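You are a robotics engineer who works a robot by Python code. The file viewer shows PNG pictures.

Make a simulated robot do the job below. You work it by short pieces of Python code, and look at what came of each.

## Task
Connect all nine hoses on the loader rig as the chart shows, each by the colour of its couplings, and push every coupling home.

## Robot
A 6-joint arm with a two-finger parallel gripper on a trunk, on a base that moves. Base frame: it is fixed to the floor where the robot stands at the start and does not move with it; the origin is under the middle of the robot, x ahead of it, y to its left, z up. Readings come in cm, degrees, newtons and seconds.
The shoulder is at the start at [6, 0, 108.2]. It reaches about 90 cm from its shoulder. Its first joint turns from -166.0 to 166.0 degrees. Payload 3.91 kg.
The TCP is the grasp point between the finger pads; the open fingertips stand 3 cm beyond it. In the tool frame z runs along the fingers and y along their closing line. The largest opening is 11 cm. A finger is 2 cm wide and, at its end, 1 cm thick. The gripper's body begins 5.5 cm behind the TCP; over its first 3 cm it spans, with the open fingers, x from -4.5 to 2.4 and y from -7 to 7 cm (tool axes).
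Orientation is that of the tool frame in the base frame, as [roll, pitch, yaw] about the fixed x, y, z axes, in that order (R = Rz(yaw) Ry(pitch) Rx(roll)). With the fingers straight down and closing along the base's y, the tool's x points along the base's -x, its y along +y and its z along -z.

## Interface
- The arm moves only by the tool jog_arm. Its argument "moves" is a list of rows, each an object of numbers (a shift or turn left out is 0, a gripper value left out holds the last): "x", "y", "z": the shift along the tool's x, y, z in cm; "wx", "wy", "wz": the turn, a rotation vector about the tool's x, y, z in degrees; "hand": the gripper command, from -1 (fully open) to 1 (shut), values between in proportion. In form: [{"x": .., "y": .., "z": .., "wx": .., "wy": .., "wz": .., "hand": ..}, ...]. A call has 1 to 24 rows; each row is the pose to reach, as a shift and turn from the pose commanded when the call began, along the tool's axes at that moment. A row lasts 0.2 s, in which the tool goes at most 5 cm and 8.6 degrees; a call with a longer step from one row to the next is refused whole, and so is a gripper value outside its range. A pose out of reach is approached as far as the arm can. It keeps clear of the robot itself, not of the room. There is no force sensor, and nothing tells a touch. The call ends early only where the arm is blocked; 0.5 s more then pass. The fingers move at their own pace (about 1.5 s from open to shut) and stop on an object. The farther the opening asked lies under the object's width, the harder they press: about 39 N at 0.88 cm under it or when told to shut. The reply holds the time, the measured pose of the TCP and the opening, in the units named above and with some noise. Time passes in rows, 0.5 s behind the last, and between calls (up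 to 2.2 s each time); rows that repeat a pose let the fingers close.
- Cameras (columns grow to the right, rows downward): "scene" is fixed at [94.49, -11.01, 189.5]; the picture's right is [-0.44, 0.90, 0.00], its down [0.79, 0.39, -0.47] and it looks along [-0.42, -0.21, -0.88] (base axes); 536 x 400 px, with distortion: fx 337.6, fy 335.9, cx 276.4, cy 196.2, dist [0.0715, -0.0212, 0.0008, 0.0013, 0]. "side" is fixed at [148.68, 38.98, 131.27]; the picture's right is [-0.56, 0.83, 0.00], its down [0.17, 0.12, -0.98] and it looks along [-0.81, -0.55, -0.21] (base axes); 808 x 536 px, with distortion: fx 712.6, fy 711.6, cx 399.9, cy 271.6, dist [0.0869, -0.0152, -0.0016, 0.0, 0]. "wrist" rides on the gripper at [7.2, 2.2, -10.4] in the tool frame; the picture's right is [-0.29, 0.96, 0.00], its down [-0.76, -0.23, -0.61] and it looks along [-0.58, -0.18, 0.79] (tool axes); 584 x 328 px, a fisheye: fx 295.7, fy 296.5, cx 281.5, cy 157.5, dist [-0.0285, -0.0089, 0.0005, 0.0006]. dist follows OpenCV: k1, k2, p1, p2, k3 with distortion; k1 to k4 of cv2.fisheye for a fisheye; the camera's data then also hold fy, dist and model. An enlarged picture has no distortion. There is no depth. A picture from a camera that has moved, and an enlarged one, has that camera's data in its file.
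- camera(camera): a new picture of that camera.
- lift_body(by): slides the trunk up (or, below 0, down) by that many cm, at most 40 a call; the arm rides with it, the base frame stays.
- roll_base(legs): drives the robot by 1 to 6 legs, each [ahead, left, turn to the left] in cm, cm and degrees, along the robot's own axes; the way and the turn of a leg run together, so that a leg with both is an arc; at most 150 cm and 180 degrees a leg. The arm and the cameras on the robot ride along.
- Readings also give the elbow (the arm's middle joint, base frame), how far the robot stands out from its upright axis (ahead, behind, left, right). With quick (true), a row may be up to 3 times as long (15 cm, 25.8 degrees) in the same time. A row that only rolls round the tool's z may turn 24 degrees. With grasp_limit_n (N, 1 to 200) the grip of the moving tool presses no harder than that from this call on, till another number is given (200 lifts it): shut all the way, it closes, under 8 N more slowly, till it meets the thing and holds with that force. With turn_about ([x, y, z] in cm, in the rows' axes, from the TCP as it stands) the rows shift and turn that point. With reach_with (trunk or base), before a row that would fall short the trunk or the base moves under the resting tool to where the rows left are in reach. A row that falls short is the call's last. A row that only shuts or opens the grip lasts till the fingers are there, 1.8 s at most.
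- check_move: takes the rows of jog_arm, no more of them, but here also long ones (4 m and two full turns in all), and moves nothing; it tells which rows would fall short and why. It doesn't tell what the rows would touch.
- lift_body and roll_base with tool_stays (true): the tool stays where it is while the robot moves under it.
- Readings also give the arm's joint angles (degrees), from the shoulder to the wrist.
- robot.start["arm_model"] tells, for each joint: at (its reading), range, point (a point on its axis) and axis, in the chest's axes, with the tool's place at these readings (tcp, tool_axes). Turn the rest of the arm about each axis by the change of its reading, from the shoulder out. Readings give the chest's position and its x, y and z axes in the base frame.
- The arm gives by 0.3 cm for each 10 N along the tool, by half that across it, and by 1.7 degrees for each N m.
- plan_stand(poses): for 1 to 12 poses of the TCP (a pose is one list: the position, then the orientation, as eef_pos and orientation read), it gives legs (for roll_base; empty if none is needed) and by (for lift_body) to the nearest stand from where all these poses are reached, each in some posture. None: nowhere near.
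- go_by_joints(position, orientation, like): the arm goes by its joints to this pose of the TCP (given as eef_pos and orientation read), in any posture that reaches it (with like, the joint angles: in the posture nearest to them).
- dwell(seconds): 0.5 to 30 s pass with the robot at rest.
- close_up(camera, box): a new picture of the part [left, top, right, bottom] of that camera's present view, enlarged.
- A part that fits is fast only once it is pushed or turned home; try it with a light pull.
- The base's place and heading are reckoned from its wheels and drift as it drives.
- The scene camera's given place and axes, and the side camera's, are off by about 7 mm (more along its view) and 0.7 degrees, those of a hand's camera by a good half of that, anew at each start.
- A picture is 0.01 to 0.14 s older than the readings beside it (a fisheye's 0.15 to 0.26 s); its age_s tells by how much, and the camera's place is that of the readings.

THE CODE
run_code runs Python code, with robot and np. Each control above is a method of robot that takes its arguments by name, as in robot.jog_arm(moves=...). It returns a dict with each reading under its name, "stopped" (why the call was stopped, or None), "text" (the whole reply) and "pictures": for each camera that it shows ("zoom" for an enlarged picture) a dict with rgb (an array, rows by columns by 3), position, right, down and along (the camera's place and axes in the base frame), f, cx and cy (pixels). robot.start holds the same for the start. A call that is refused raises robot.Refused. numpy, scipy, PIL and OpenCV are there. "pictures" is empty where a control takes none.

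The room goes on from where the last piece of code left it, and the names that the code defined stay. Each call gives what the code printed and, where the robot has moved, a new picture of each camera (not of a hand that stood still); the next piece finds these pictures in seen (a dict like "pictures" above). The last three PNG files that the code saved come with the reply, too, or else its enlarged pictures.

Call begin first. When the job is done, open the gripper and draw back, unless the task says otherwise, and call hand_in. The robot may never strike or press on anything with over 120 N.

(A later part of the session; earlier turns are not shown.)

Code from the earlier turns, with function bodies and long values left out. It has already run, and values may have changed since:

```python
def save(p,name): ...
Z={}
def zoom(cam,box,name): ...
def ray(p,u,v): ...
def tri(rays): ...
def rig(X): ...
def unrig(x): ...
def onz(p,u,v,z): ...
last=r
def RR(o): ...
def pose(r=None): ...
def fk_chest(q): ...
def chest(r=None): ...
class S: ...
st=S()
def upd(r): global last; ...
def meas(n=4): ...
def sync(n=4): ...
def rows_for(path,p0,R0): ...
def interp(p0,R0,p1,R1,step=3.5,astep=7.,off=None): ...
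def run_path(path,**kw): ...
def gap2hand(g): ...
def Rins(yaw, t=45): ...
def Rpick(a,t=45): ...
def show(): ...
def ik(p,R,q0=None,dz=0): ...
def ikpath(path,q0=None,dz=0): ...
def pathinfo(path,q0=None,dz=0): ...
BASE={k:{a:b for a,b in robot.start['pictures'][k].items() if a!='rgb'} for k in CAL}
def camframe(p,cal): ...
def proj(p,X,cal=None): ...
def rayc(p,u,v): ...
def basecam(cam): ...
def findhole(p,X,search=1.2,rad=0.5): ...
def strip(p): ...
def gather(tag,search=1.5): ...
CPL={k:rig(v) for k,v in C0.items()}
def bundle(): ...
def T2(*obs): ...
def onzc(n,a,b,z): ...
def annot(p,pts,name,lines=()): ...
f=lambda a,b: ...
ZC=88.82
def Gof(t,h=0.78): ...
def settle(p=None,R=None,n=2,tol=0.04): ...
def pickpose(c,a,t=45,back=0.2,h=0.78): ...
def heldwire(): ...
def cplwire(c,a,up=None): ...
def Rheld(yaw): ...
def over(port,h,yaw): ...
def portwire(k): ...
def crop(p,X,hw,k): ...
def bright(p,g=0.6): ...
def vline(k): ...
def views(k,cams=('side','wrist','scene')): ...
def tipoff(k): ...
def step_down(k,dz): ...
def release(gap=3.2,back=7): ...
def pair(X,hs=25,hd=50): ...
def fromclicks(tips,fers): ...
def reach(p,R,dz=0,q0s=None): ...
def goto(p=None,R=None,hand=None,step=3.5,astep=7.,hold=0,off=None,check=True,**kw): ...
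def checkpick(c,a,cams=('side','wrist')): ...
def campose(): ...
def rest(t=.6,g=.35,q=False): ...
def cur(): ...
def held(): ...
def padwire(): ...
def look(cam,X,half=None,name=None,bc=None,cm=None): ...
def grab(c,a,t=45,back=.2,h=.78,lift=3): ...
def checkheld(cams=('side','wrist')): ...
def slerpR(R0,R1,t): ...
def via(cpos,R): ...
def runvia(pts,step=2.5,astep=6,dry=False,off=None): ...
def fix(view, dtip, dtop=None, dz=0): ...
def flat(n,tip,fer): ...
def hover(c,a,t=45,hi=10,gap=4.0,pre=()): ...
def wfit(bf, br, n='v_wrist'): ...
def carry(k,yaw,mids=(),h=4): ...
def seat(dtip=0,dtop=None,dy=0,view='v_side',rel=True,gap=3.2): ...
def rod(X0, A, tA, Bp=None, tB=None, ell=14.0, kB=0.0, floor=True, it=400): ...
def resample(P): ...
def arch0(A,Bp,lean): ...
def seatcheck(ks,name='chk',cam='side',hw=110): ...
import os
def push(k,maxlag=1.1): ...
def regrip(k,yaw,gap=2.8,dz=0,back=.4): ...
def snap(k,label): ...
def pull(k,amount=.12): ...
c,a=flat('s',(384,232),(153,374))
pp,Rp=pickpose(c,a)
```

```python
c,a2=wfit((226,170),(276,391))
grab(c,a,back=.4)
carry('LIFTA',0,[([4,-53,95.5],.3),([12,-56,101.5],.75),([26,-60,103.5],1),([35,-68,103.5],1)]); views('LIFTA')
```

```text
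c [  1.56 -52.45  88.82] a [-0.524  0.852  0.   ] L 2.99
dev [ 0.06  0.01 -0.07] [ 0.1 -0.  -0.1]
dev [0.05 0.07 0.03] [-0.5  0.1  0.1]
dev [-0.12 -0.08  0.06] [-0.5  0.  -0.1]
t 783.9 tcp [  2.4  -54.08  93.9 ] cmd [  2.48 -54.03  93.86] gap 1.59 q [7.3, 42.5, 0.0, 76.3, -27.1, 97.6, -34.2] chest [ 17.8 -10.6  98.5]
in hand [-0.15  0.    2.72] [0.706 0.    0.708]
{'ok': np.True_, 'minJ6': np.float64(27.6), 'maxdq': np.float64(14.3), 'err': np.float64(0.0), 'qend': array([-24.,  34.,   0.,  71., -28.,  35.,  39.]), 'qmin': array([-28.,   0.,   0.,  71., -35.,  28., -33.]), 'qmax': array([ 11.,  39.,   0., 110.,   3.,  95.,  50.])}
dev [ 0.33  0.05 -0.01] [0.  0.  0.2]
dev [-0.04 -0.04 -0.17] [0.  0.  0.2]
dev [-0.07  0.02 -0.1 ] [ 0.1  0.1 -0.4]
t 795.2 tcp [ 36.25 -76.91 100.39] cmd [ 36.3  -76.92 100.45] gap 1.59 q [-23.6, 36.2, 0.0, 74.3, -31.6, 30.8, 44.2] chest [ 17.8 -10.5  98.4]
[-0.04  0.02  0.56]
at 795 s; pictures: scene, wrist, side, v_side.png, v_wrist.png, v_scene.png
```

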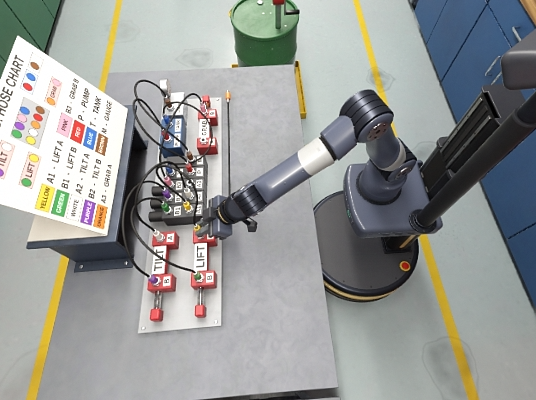

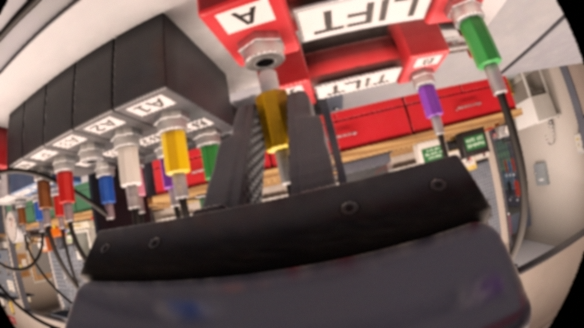

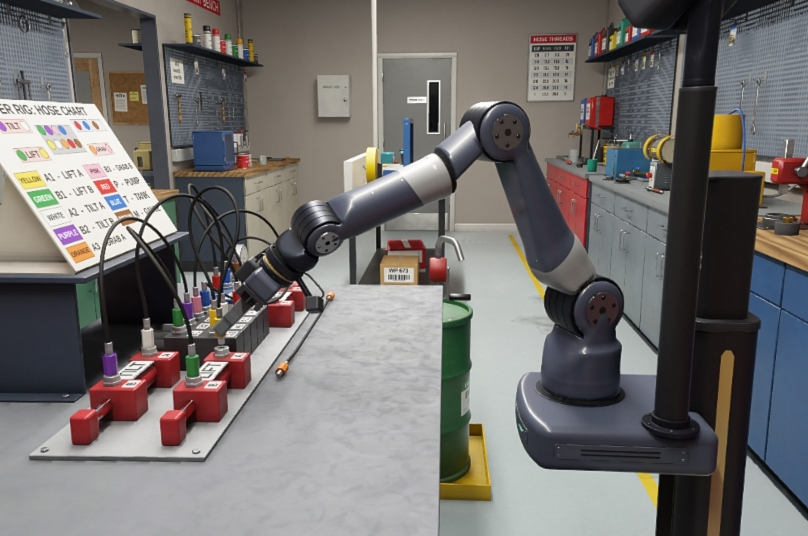

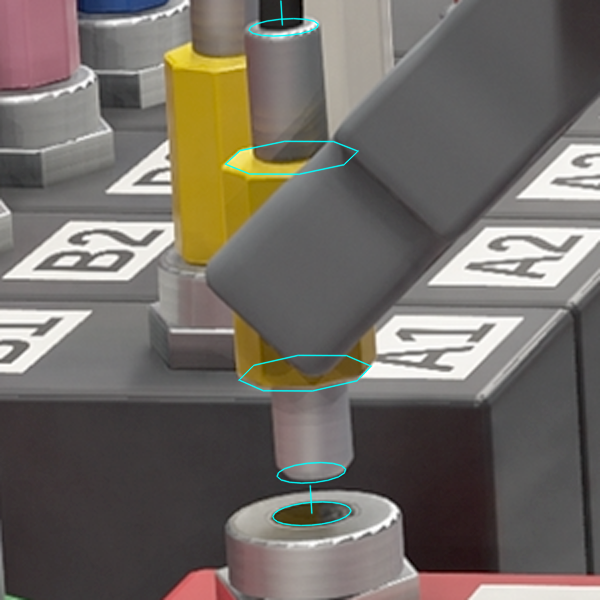

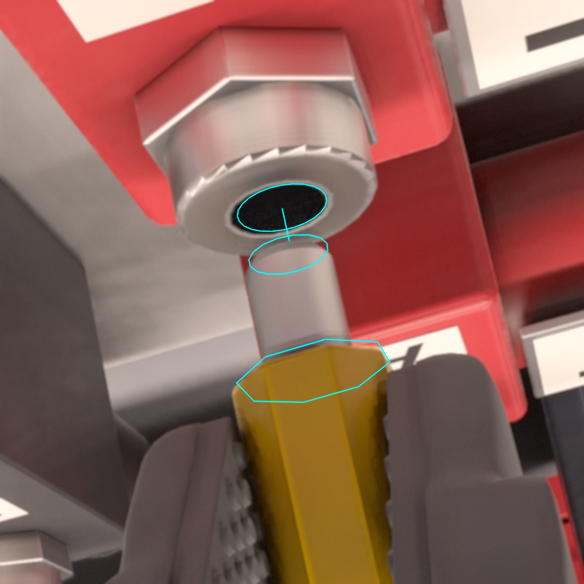

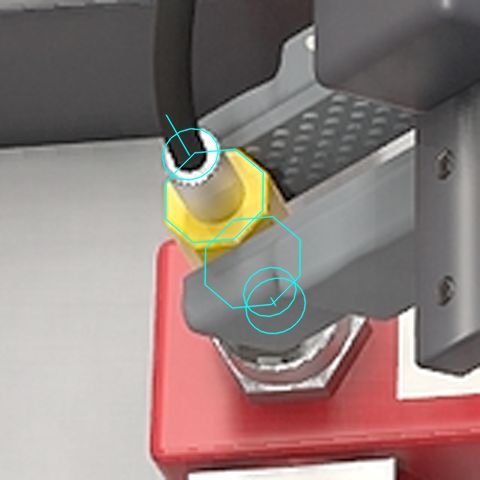

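```python
fix('v_side',3,3,dz=1)
if seat(dy=0):
    goto(st.p+[0,6,4]); goto([28,-56,108],Rins(0,25)); rest()
    seatcheck(['LIFTA','A1','LIFTB']); os.remove('tmp.png')
    c=np.array([-24.4,-69.5,ZC]); a=(CPL['orange2']-CPL['orange1']); a[2]=0; a/=np.linalg.norm(a); print(a)
    pp,Rp=pickpose(c,a)
    hover(c,a,gap=2.7,hi=8,pre=[(np.array([0,-56,106.]),Rins(-20,10)),(pp+[0,10,9],Rp)])
```

```text
in hand [-0.11  0.    2.7 ] [0.706 0.    0.708] px/cm 73.4
dev [ 0.   -0.05  0.01] [0.1 0.1 0.4]
  tip [-0.06 -0.06 -0.31] lag [-0.07 -0.07 -0.  ] gap 1.59
  tip [-0.06  0.03 -0.52] lag [-0.06  0.04  0.18] gap 1.59
  tip [ 0.02  0.19 -0.89] lag [0.01 0.2  0.21] gap 1.59
  tip [-0.05  0.14 -0.97] lag [-0.06  0.17  0.37] gap 1.59
  tip [ 0.01  0.02 -1.09] lag [-0.    0.07  0.49] gap 1.59
  tip [-0.04 -0.03 -1.04] lag [-0.04  0.03  0.78] gap 1.59
  tip [-0.02  0.05 -1.47] lag [-0.01  0.09  0.62] gap 1.59
  tip [-0.02  0.05 -1.47] lag [-0.03  0.11  0.85] gap 1.59
seated
pull: tip -1.47 -> -1.47 lag [-0.03  0.06 -0.09] ; pressed again -1.48 lag 0.89
holds True
dev [ 0.07  0.12 -0.18] [-0.1 -0.   0.3]
dev [-0.07 -0.07  0.06] [-0.  -0.1  0. ]
[-0.99970754  0.02418327  0.        ]
{'ok': np.True_, 'minJ6': np.float64(55.2), 'maxdq': np.float64(8.8), 'err': np.float64(0.0), 'qend': array([ 24.,  53.,   0.,  49., -45.,  65., -99.]), 'qmin': array([-15.,   4.,   0.,  49., -49.,  55., -99.]), 'qmax': array([29., 53.,  0., 95.,  1., 78., 18.])}
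dev [ 0.05  0.01 -0.12] [-0.  -0.  -0.1]
dev [-0.09  0.01  0.16] [-0.  -0.  -0.1]
t 828.3 tcp [-22.88 -69.53  93.53] cmd [-22.82 -69.53  93.42] gap 2.67 q [24.5, 55.6, 0.0, 52.8, -47.9, 60.0, -93.7] chest [ 17.7 -10.6  98.4]
at 828 s; pictures: scene, wrist, side, chk.png, v_side.png, v_wrist.png
```

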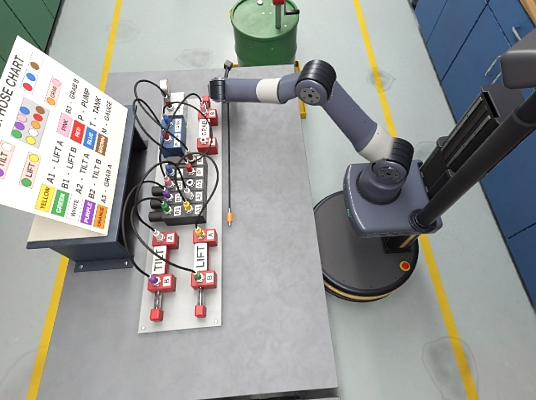

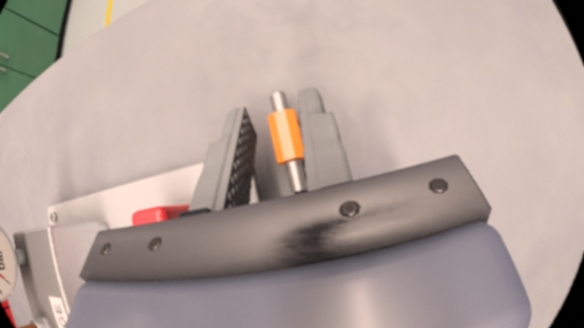

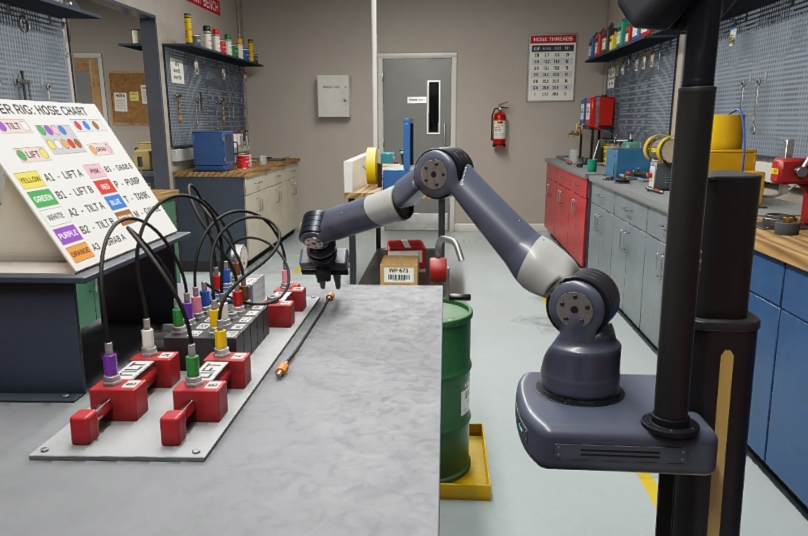

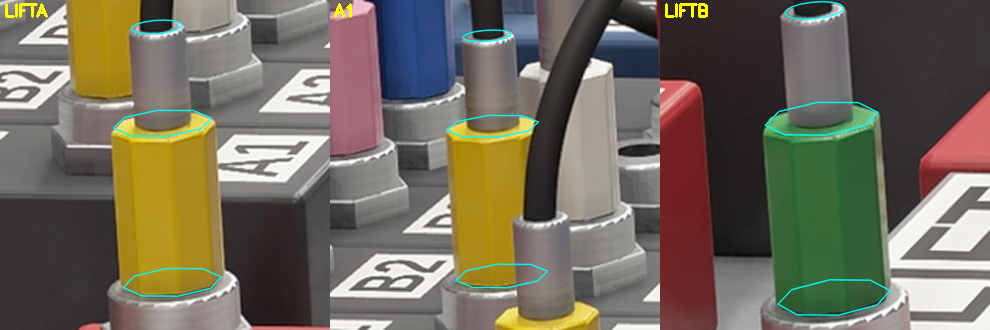

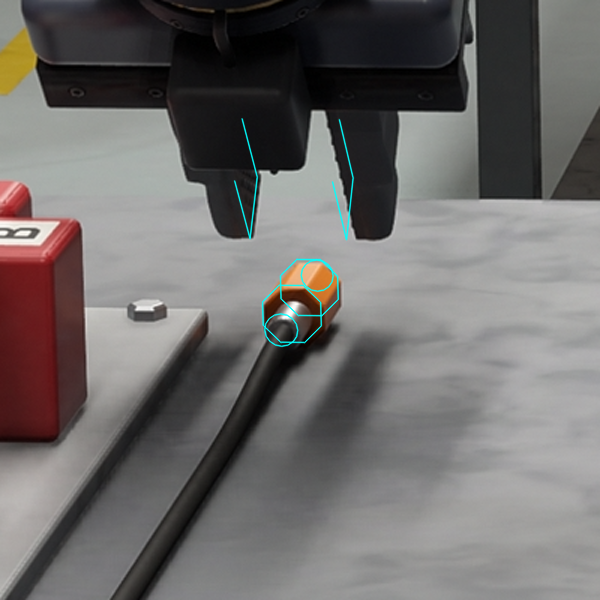

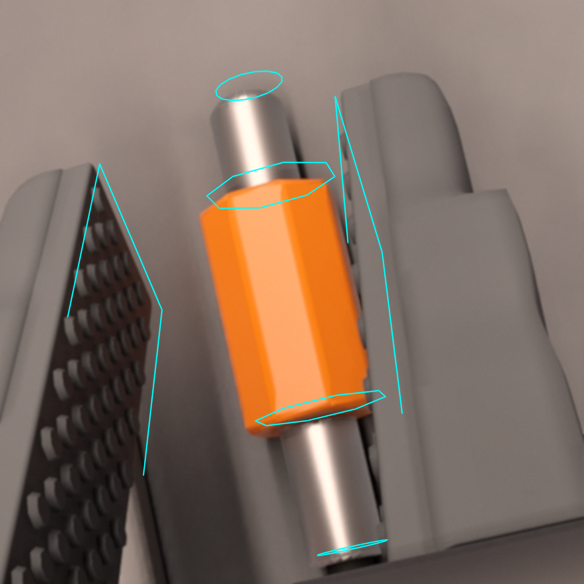

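```python
c,a2=wfit((264,200),(309,421))
grab(c+np.array([0,.3,0]),a,back=.1,lift=2)
a1=np.array([np.cos(np.radians(160)),np.sin(np.radians(160)),0]); c1=np.array([-20.,-52.5,ZC])
R1=Rpick(a1); p1=c1-R1@st.c
goto(p1+[0,0,2],R1,step=2); rest(); goto(p1+[0,0,.05],R1,step=.7); rest(g=0)
goto(hand=gap2hand(4),hold=4); goto(st.p+[0,0,8],step=2); rest()
c=np.array([29.1,-70.7,ZC])
goto([15,-56,106],Rins(0,15)); rest(); pair(c)
```

```text
c [-24.26 -69.66  88.82] a [-0.999  0.042  0.   ] L 2.96
dev [0.07 0.17 0.03] [ 0.2  0.3 -0.2]
dev [ 0.03 -0.05  0.17] [0.1 0.2 0.1]
dev [ 0.05 -0.06 -0.05] [0.1 0.2 0.1]
t 834.8 tcp [-22.67 -69.39  92.83] cmd [-22.71 -69.36  92.86] gap 1.58 q [24.3, 55.6, 0.0, 54.0, -49.0, 59.4, -92.3] chest [ 17.7 -10.6  98.4]
in hand [-0.38  0.    2.54] [0.705 0.    0.71 ]
dev [-0.15 -0.04 -0.04] [-0.4 -0.2  0.2]
dev [ 0.11 -0.    0.11] [ 0.2 -0.2 -0. ]
dev [-0.02 -0.03  0.05] [ 0.3 -0.2  0. ]
dev [0.11 0.1  0.06] [-0.1 -0.2  0. ]
at 847 s; pictures: scene, wrist, side, s.png, d.png
```

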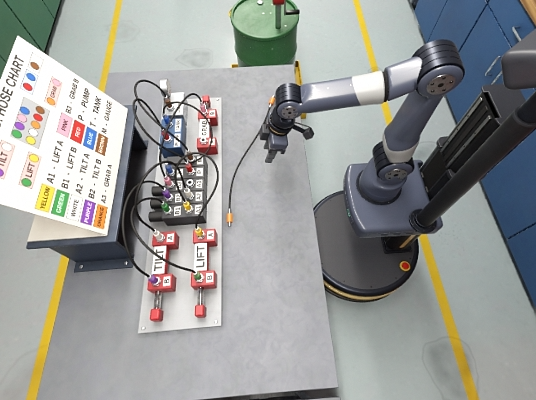

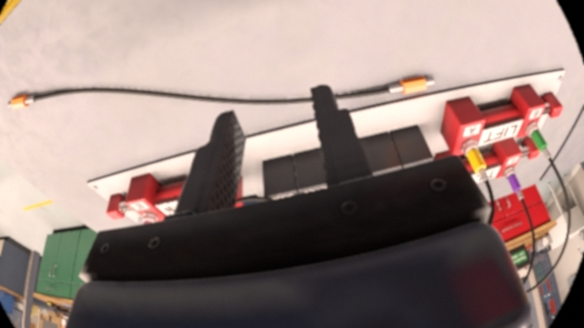

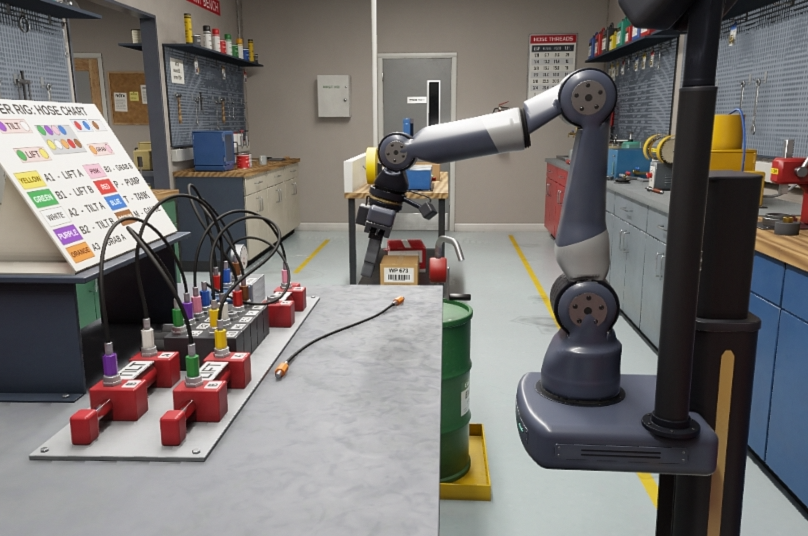

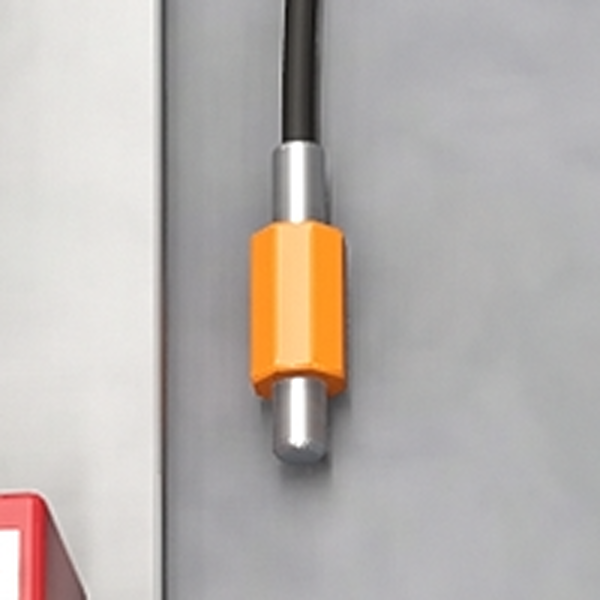

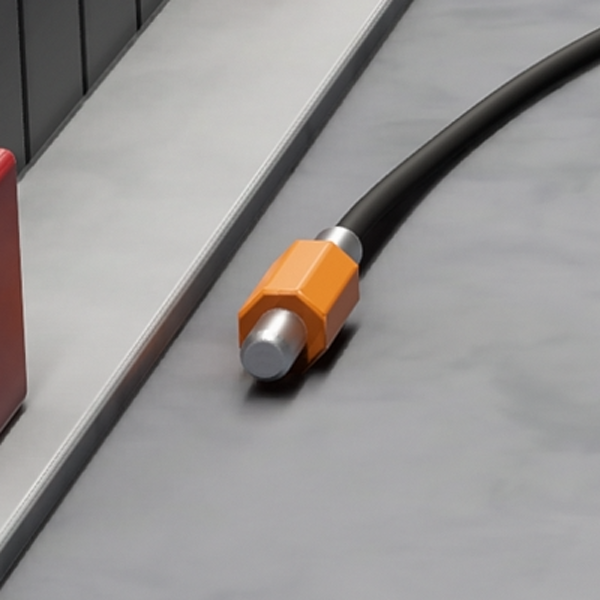

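```python
c,a=flat('s',(300,453),(299,148))
look('side',[22,-81,108],half=95,name='d'); look('scene',[20,-80,106],half=55,name='s')
```

```text
c [ 29.28 -70.71  88.82] a [ 0.999 -0.032  0.   ] L 6.19
at 847 s; pictures: d.png, s.png
```

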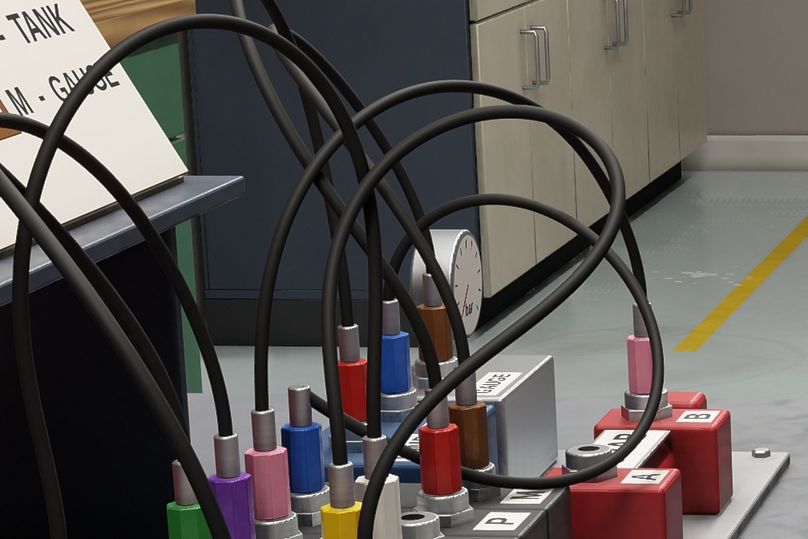

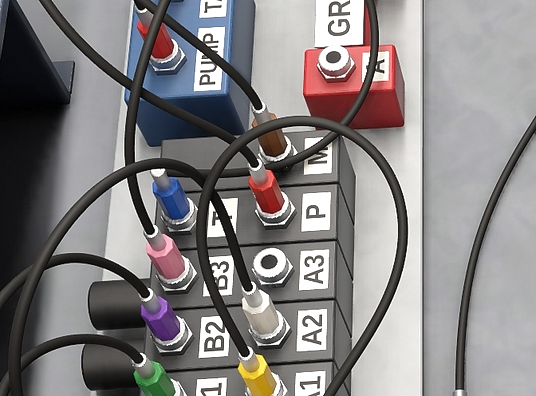

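```python
def dense(P,n=300):
    from scipy.interpolate import splprep,splev
    P=np.array(P,float); tck,_=splprep(P.T,s=0,k=3); return np.array(splev(np.linspace(0,1,n),tck)).T
def trace(ps,pd,n=60):
    A=[rayc(Z['s'],*q) for q in dense(ps,n)]; Bq=[rayc(Z['d'],*q) for q in dense(pd,n)]
    D=np.zeros((n,n))
    for i,(o,d) in enumerate(A):
        for j,(o2,d2) in enumerate(Bq):
            m=np.cross(d,d2); D[i,j]=abs((o2-o)@m)/np.linalg.norm(m)
    C=np.full((n,n),1e9); C[0,0]=D[0,0]
    for i in range(n):
        for j in range(n):
            if i or j: C[i,j]=D[i,j]+min(C[i-1,j] if i else 1e9,C[i,j-1] if j else 1e9,C[i-1,j-1] if i and j else 1e9)
    i=j=n-1; out=[]
    while i or j:
        out.append(tri([A[i],Bq[j]])[0]); k=np.argmin([C[i-1,j-1] if i and j else 1e9,C[i-1,j] if i else 1e9,C[i,j-1] if j else 1e9])
        i,j=(i-1,j-1) if k==0 else (i-1,j) if k==1 else (i,j-1)
    return np.array(out[::-1])
Y=trace([(246,352),(212,285),(203,230),(222,165),(260,130),(300,122),(355,140),(392,185),(402,235),(385,305),(332,392)],
        [(339,462),(330,350),(338,240),(380,168),(440,124),(510,112),(580,132),(617,185),(600,255),(520,328),(410,420)])
print(Y[::6].round(1))
```

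```text
[[ 27.6 -82.4 101.7]
 [ 26.9 -82.7 105.5]
 [ 26.3 -82.6 109.2]
 [ 23.5 -82.  111.7]
 [ 21.5 -79.6 114.1]
 [ 20.8 -76.3 114.6]
 [ 22.  -73.  113.9]
 [ 24.6 -71.2 112.2]
 [ 27.2 -71.5 109.5]
 [ 30.2 -73.1 107.9]
 [ 32.9 -75.2 106.7]
 [ 32.8 -77.1 104.1]]
at 847 s; pictures: none, as the robot has not moved
```

```python
pp,Rp=pickpose(c,a); st.hand=gap2hand(2.7)
runvia([(pp+[0,13,8],Rp),(pp+[0,9,2],Rp)],step=3); rest(g=.6)
goto(pp+[0,4,1.9],Rp,step=1.5); rest(); goto(pp+[0,.2,1.9],Rp,step=1.5); rest(); show(); checkpick(c,a)
```

```text
{'ok': np.True_, 'minJ6': np.float64(66.7), 'maxdq': np.float64(4.8), 'err': np.float64(0.0), 'qend': array([ 4., 37.,  0., 89., 50., 68., 61.]), 'qmin': array([ 2.,  9.,  0., 86.,  3., 67.,  0.]), 'qmax': array([ 5., 37.,  0., 94., 50., 78., 65.])}
dev [ 0.19 -0.24  0.04] [-0.1  0.1  0.2]
dev [ 0.02  0.17 -0.12] [-0.1  0.1  0.2]
dev [-0.24  0.01 -0.17] [ 0.   0.  -0.4]
t 856.4 tcp [ 27.42 -70.45  92.6 ] cmd [ 27.58 -70.46  92.71] gap 2.71 q [3.5, 47.6, 0.0, 69.4, 47.5, 73.0, 68.5] chest [ 17.8 -10.6  98.4]
at 856 s; pictures: scene, wrist, side, v_side.png, v_wrist.png
```

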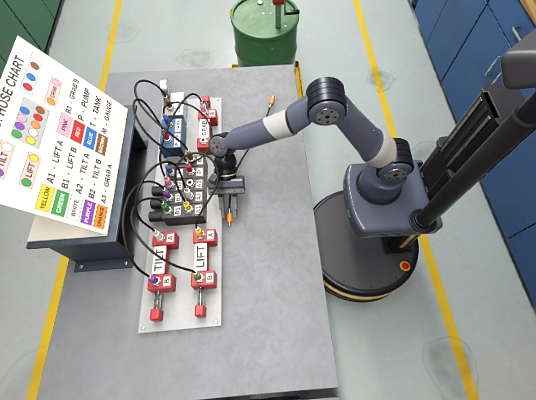

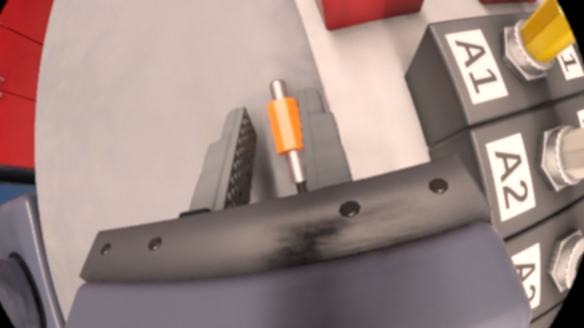

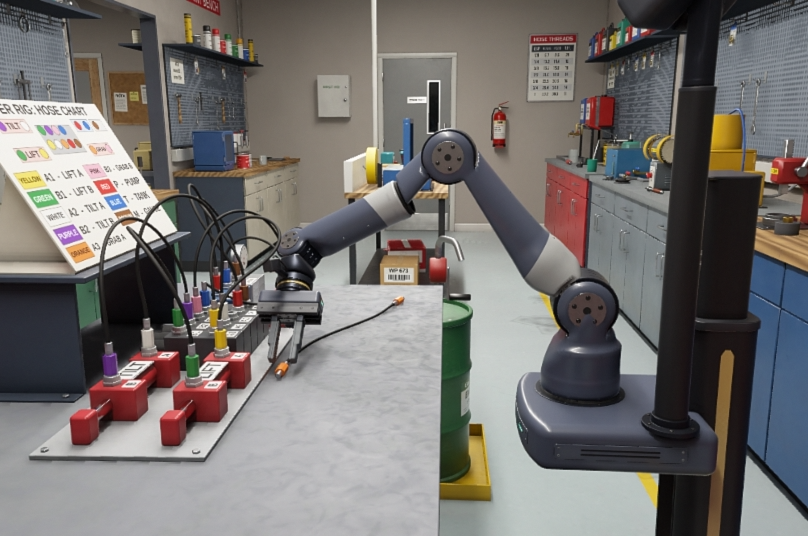

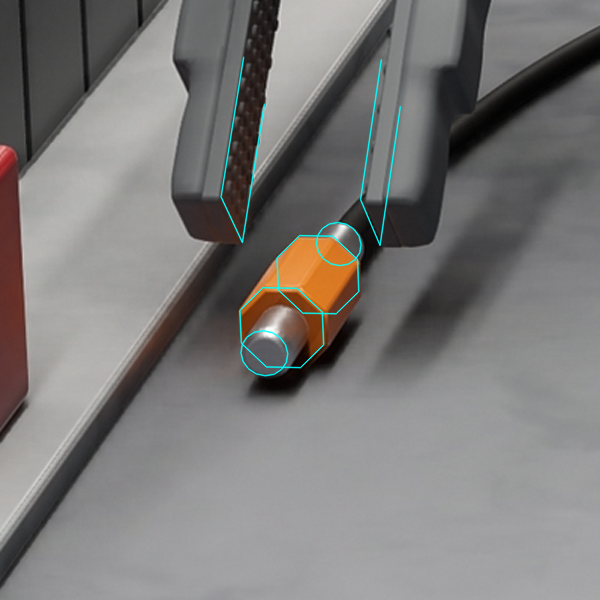

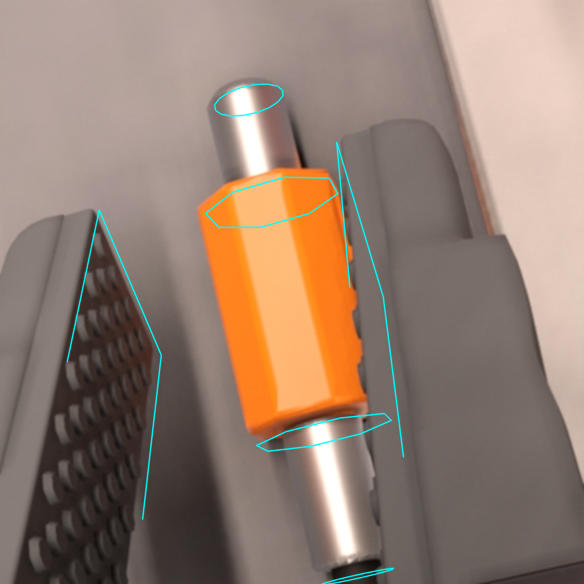

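```python
c,a2=wfit((266,192),(314,418))
grab(c+np.array([0,.2,0]),a,back=.4,lift=1.2)
goto(st.p+[-2,11,.5],step=2)
Ri=Rheld(-15); R0=st.R.copy()
runvia([via([23,-58,96],slerpR(R0,Ri,.25)),via([15,-60,102],slerpR(R0,Ri,.8)),via([7,-66,104.5],Ri)],off=st.c); rest(1)
look('side',[0,-72,102],half=100,name='d'); look('scene',[-2,-70,100],half=65,name='s')
```

```text
c [ 29.46 -70.65  88.82] a [ 0.999 -0.046  0.   ] L 2.95
dev [ 0.01 -0.02  0.11] [ 0.   0.1 -0.1]
dev [-0.11  0.06 -0.07] [ 0.1  0.  -0.1]
dev [-0.13 -0.03  0.1 ] [ 0.1  0.  -0.1]
t 862.5 tcp [ 27.53 -70.43  92.21] cmd [ 27.61 -70.41  92.14] gap 1.59 q [3.4, 48.3, 0.0, 69.2, 47.5, 72.9, 68.0] chest [ 17.8 -10.6  98.4]
in hand [-0.19  0.    2.76] [0.708 0.    0.706]
{'ok': np.True_, 'minJ6': np.float64(25.7), 'maxdq': np.float64(7.7), 'err': np.float64(0.0), 'qend': array([ 9., 10.,  0., 99., -7., 26., 10.]), 'qmin': array([-1.,  6.,  0., 93., -9., 26., 10.]), 'qmax': array([  9.,  32.,   0., 102.,  45.,  68.,  57.])}
dev [ 0.06  0.01 -0.2 ] [ 0.2  0.1 -0.3]
at 870 s; pictures: scene, wrist, side, d.png, s.png
```

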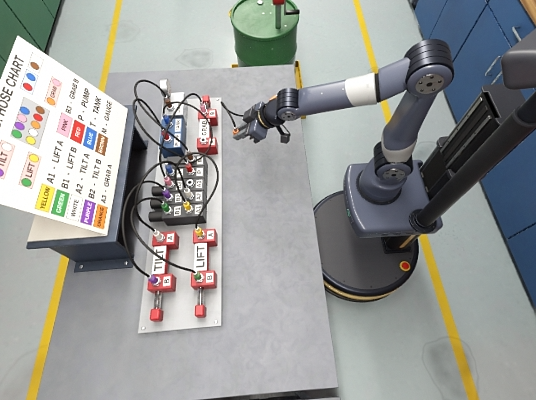

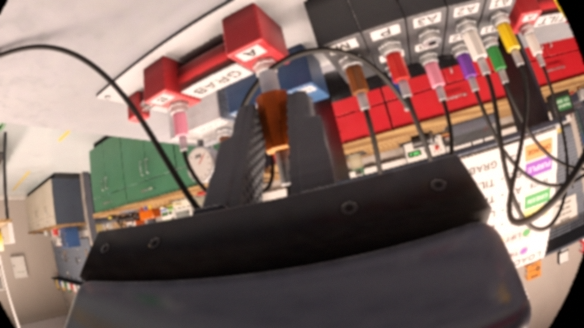

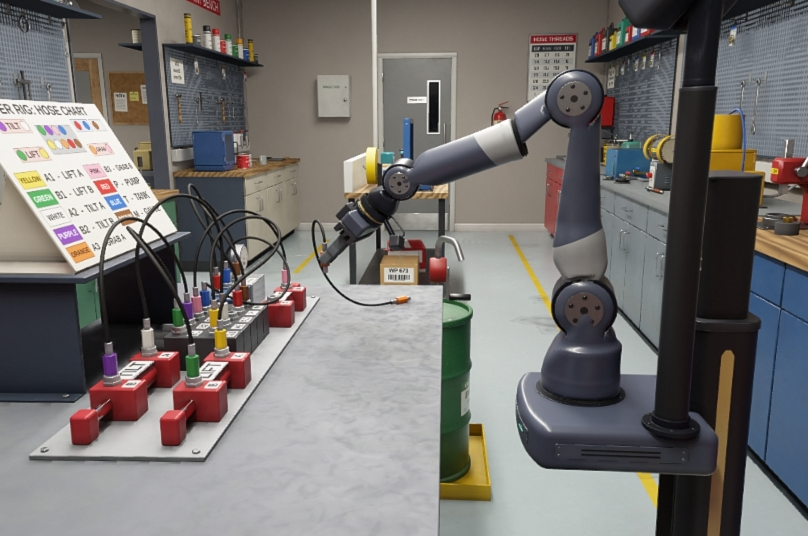

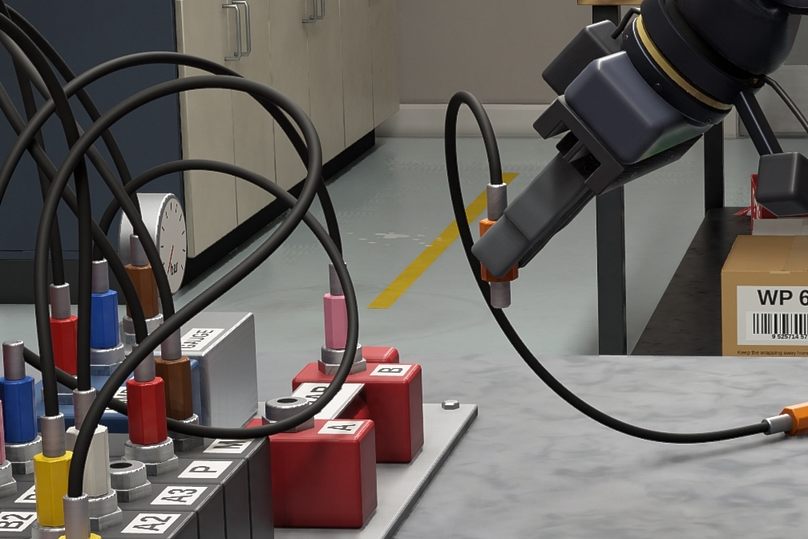

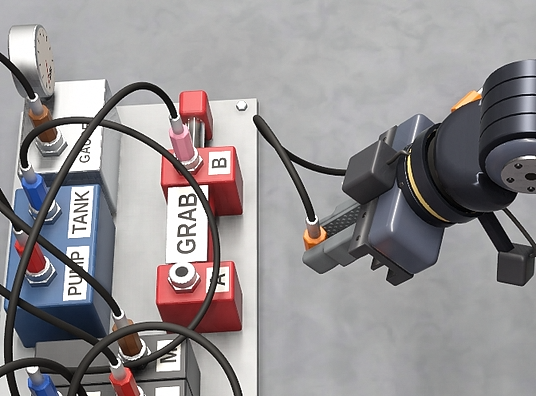

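```python
Bl=trace([(28,165),(26,135),(60,120),(115,137),(165,170),(203,215),(216,270),(203,315),(170,348),(140,362)],
         [(103,260),(110,210),(145,175),(190,163),(260,178),(315,225),(348,290),(340,375),(280,425),(190,430)]); print(Bl[::7].round(1))
carry('GRABA',-15,[([3,-75,104.5],1),([1.6,-78,104.5],1)]); views('GRABA')
```

```text
[[ -6.8 -89.9 101.7]
 [ -6.4 -87.8 105.3]
 [ -5.3 -83.8 106.7]
 [ -2.8 -80.3 106.5]
 [ -1.  -77.3 104.9]
 [  1.2 -75.1 102.5]
 [  1.3 -74.6  99.2]
 [  3.3 -74.8  97. ]
 [  7.  -76.5  95.6]
 [  9.8 -79.7  95.5]]
{'ok': np.True_, 'minJ6': np.float64(26.3), 'maxdq': np.float64(4.8), 'err': np.float64(0.0), 'qend': array([13., 31.,  0., 77., -1., 28.,  1.]), 'qmin': array([10., 14.,  0., 75., -6., 26.,  1.]), 'qmax': array([13., 31.,  0., 95., -1., 31.,  8.])}
dev [ 0.07  0.01 -0.02] [-0.1 -0.   0.4]
dev [-0.07 -0.01  0.14] [-0.1 -0.   0.4]
dev [-0.09 -0.   -0.05] [-0.1 -0.  -0.1]
t 875.9 tcp [  1.84 -76.08 100.44] cmd [  1.9  -76.08 100.47] gap 1.59 q [13.3, 32.8, 0.0, 80.0, -1.0, 22.0, 1.3] chest [ 17.8 -10.5  98.4]
[-0.03 -0.01  0.58]
at 876 s; pictures: scene, wrist, side, v_side.png, v_wrist.png, v_scene.png
```

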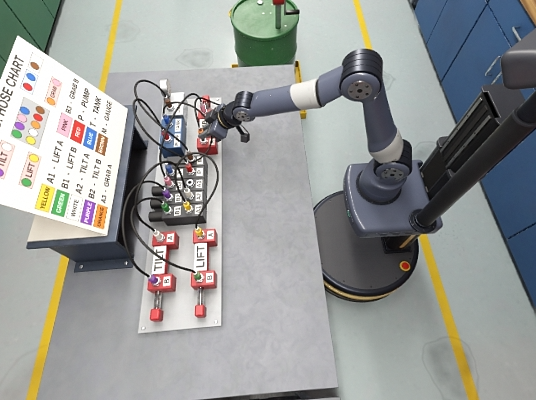

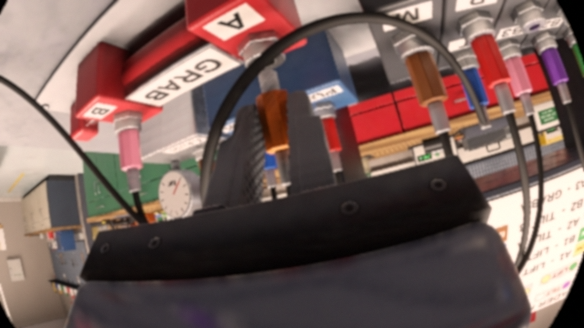

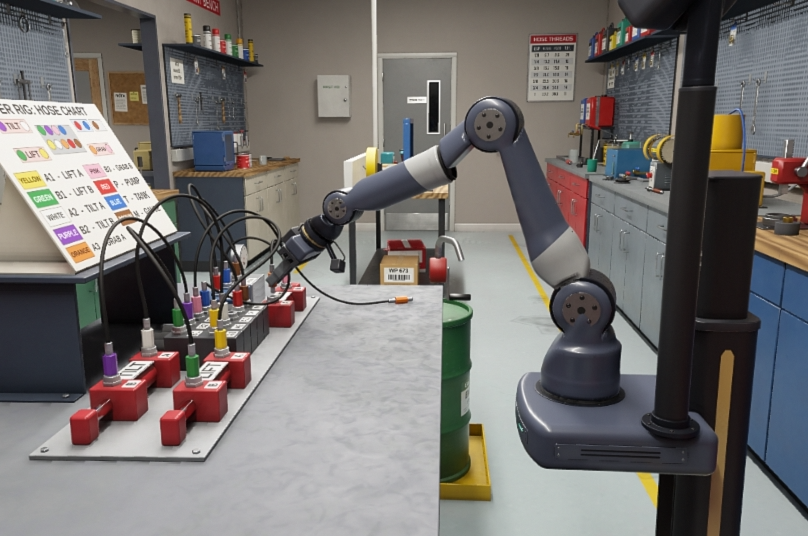

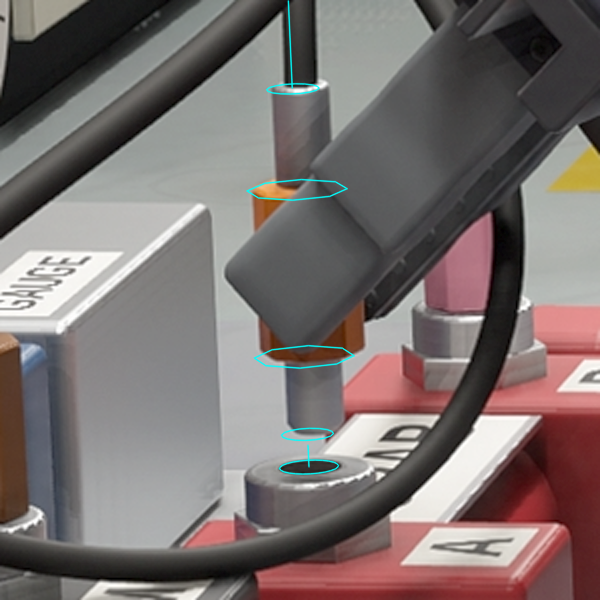

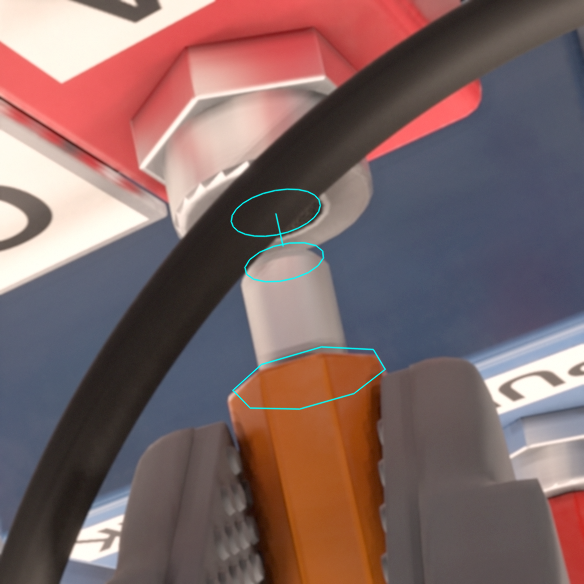

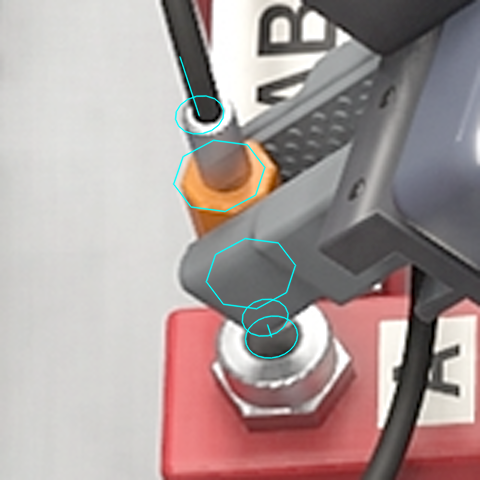

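```python
fix('v_side',6.5,8,dz=-3)
if seat(dy=0):
    goto(st.p+[3,8,4]); goto([20,-56,108],Rins(0,25)); rest(); show()
    seatcheck(['GRABA','GRABB','M']); os.remove('tmp.png')
    X=onzc({**BASE['side'],'cam':'side'},401,300,ZC); print(X); pair(X)
```

```text
in hand [-0.13 -0.    2.62] [ 0.705 -0.     0.71 ] px/cm 51.4
dev [ 0.02 -0.13  0.  ] [ 0.2  0.  -0.2]
  tip [-0.1  -0.05 -0.35] lag [-0.08 -0.09 -0.04] gap 1.59
  tip [-0.01 -0.12 -0.49] lag [ 0.02 -0.11  0.2 ] gap 1.59
  tip [-0.05 -0.1  -0.79] lag [-0.   -0.08  0.3 ] gap 1.59
  tip [-0.16 -0.09 -1.04] lag [-0.13 -0.06  0.29] gap 1.59
  tip [-0.13 -0.11 -1.03] lag [-0.1  -0.06  0.54] gap 1.59
  tip [-0.11  0.01 -1.09] lag [-0.07  0.08  0.73] gap 1.59
  tip [-0.18  0.08 -1.55] lag [-0.15  0.13  0.52] gap 1.59
  tip [-0.17  0.08 -1.57] lag [-0.14  0.15  0.75] gap 1.59
seated
pull: tip -1.57 -> -1.56 lag [-0.16  0.09 -0.08] ; pressed again -1.57 lag 0.9
holds True
dev [ 0.08 -0.16  0.11] [-0.2 -0.4 -0.5]
STOPPED: stopped in row 3: the arm was blocked; the commanded pose is now the measured one
off by 5.44 3.7
time_s: 894.5
eef_pos: [39.77, -56.5, 106.13]
orientation: [178.1, 48.4, 104.3]
finger_gap: 2.93
joint angles: [11.2, 16.3, 0.0, 93.9, -1.9, 21.3, 4.1]
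elbow: [25.63, -12.49, 134.1]
joints allow a turn about the tool's z of: [160.0, -180.0]
trunk travel left (down, up): [-42.4, 16.6]
robot x, y, heading: [20.18, -0.04, -61.1]
stands out: [61.9, 29.6, 29.6, 29.6]
chest position: [20.86, -0.41, 98.42]
chest axes: [[0.4851, -0.8744, -0.0036], [0.8744, 0.4852, -0.0003], [0.002, -0.003, 1.0]]
stopped in row 3: the arm was blocked; the commanded pose is now the measured one
Traceback (most recent call last):
  File "code104", line 4, in <module>
    goto(st.p+[3,8,4]); goto([20,-56,108],Rins(0,25)); rest(); show()
    ~~~~^^^^^^^^^^^^^^
  File "code29", line 10, in goto
    return run_path(path,**kw)
  File "code9", line 40, in run_path
    print('off by',round(e,2),round(ea,1)); print(r['text']); sync(2); raise RuntimeError('move fell short')
                                                                       ^^^^^^^^^^^^^^^^^^^^^^^^^^^^^^^^^^^^^
RuntimeError: move fell short
at 896 s; pictures: scene, wrist, side, v_side.png, v_wrist.png
```

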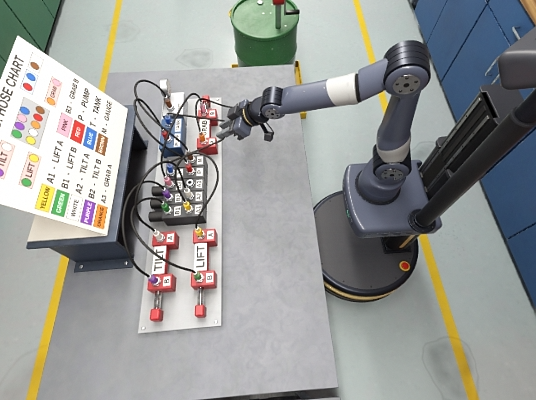

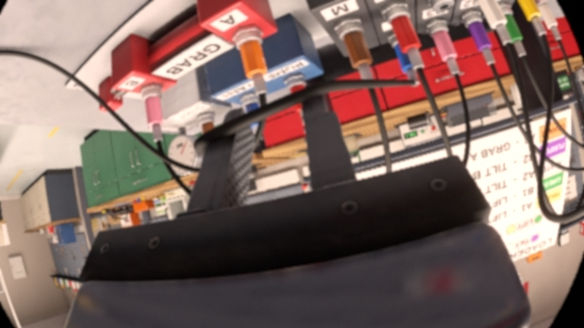

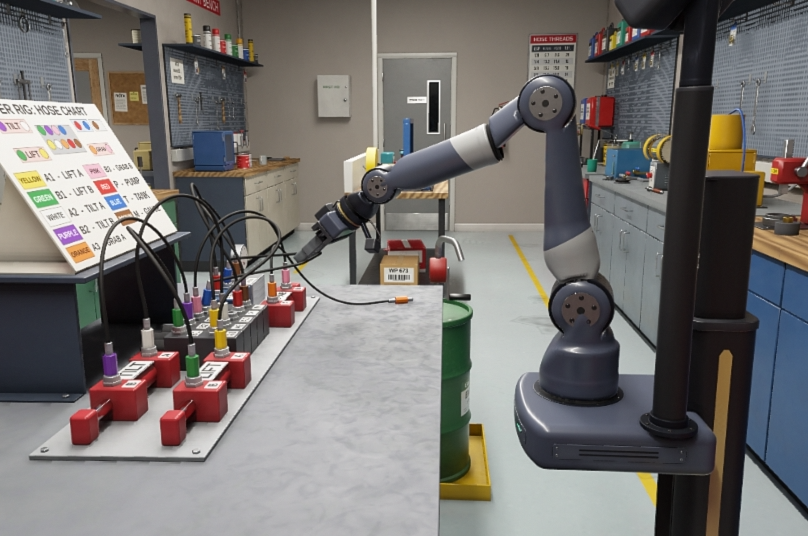

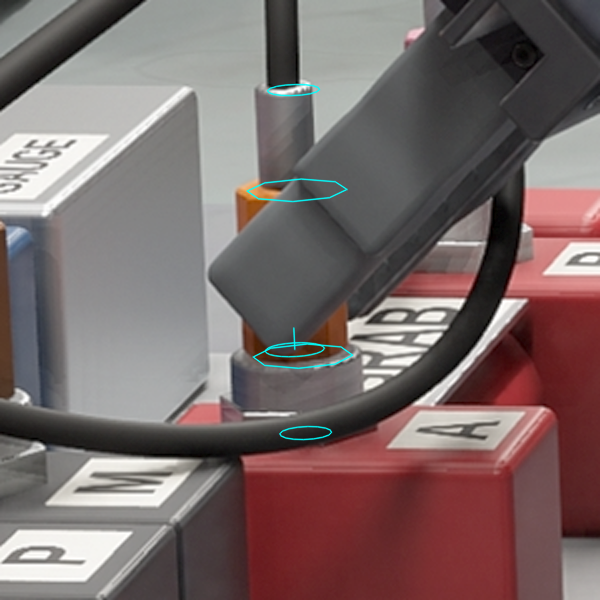

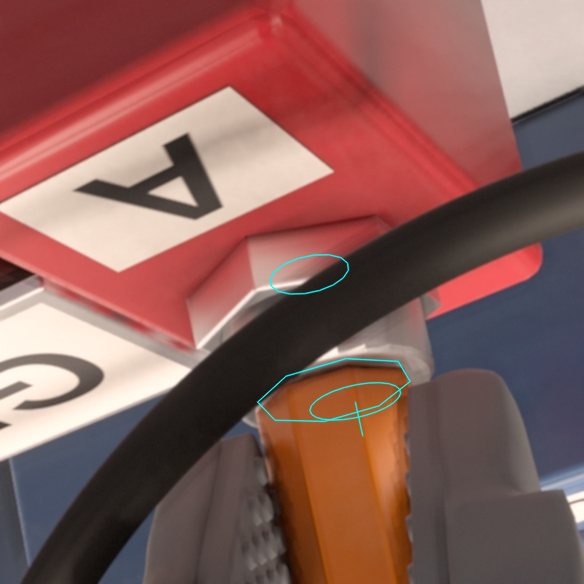

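```python
show()
goto(st.p+[-1.2,-3.5,0],step=1); rest(1,g=.7); print(last['text'])
look('side',[4,-80,102],half=80,name='d'); look('scene',[3,-80,101],half=50,name='s')
p=robot.close_up(camera='wrist',box=[120,10,440,230])['pictures']['zoom']; p['cam']='wrist'; save(bright(p,.7),'w.png')
```

```text
t 895.7 tcp [  5.74 -68.91 106.08] cmd [  5.71 -68.92 106.1 ] gap 2.93 q [11.0, 16.5, 0.0, 93.8, -2.6, 21.0, 4.6] chest [ 17.8 -10.9  98.4]
dev [ 0.18  0.95 -0.19] [ 0.8 -0.1 -0.4]
time_s: 898.1
eef_pos: [40.23, -59.26, 105.9]
orientation: [178.6, 47.5, 104.2]
finger_gap: 3.25
joint angles: [11.5, 21.3, 0.0, 87.3, -2.5, 24.0, 4.5]
elbow: [26.54, -15.29, 133.33]
trunk travel left (down, up): [-42.4, 16.6]
robot x, y, heading: [20.18, -0.05, -61.1]
stands out: [64.6, 29.6, 29.6, 29.6]
chest position: [20.77, -0.21, 98.44]
chest axes: [[0.4852, -0.8744, -0.0006], [0.8744, 0.4852, -0.0002], [0.0005, -0.0004, 1.0]]
at 898 s; pictures: scene, wrist, side, d.png, s.png, w.png
```

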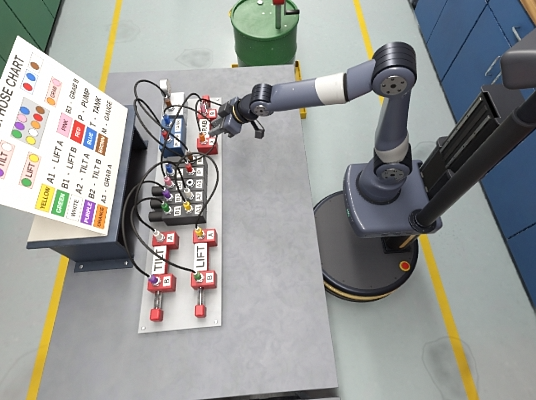

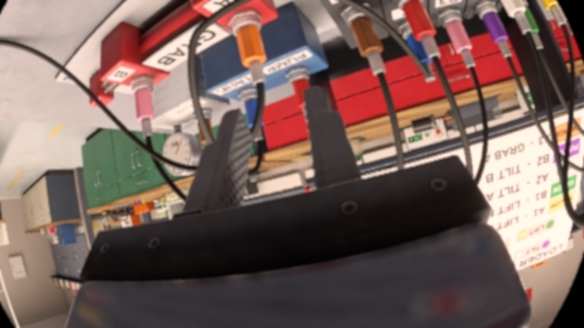

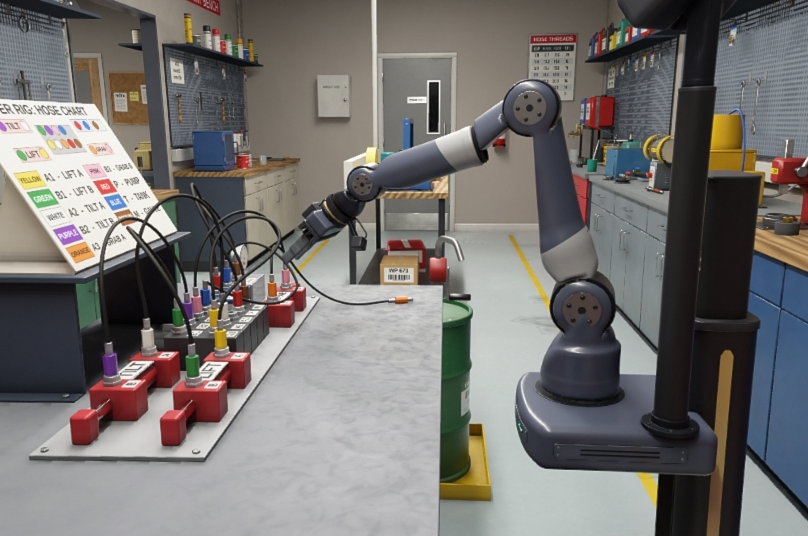

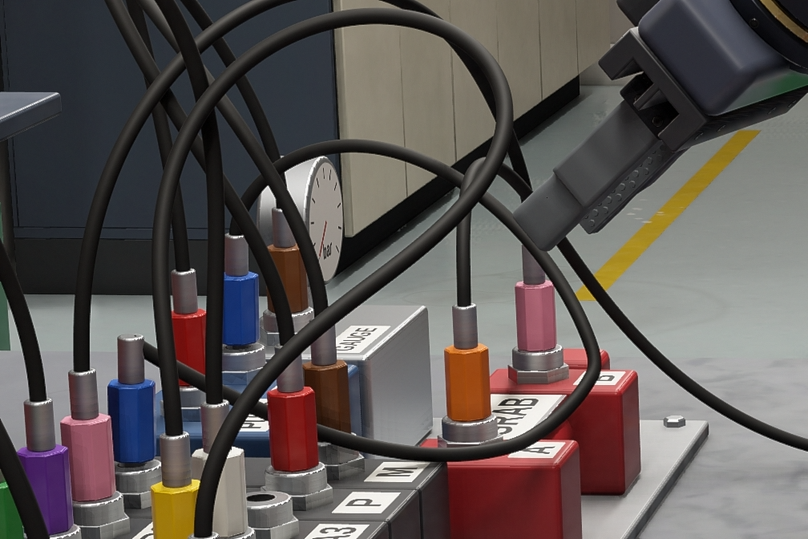

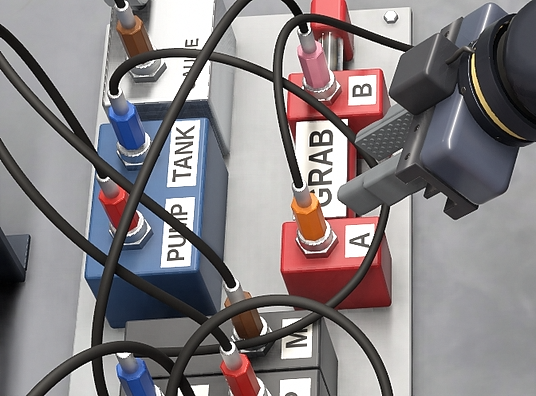

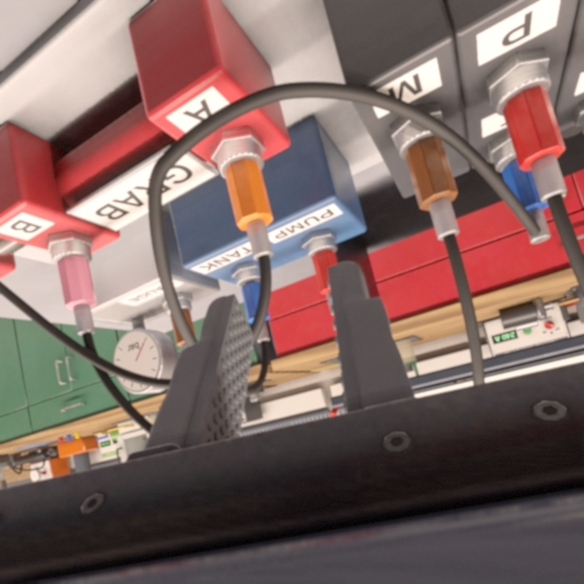

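```python
rest(.5,g=.7)
goto(st.p+[1.5,1,6],step=1.5); rest(); goto(st.p+[4,10,0],step=2); rest()
goto([22,-54,110],Rins(0,25)); rest(); show()
seatcheck(['T','TANK','M','GRABA','GRABB','PUMP','GAUGE','P','B3']); os.remove('tmp.png')
annot(crop(look('side',st.p,half=67),st.p,200,1.5),[],'d',padwire())
```

```text
dev [ 0.04  0.29 -0.05] [ 0.2 -0.  -0.1]
dev [-0.07 -0.    0.08] [ 0.1 -0.  -0. ]
dev [0.01 0.15 0.44] [ 0. -0. -0.]
dev [-0.15  0.09  0.02] [0.2 0.1 0.4]
t 905.1 tcp [ 21.85 -53.91 110.02] cmd [ 21.95 -53.97 110.01] gap 3.25 q [-9.4, -1.9, 0.0, 97.2, -3.7, 60.2, 8.8] chest [ 17.8 -10.6  98.4]
at 905 s; pictures: scene, wrist, side, chk.png, d.png
```

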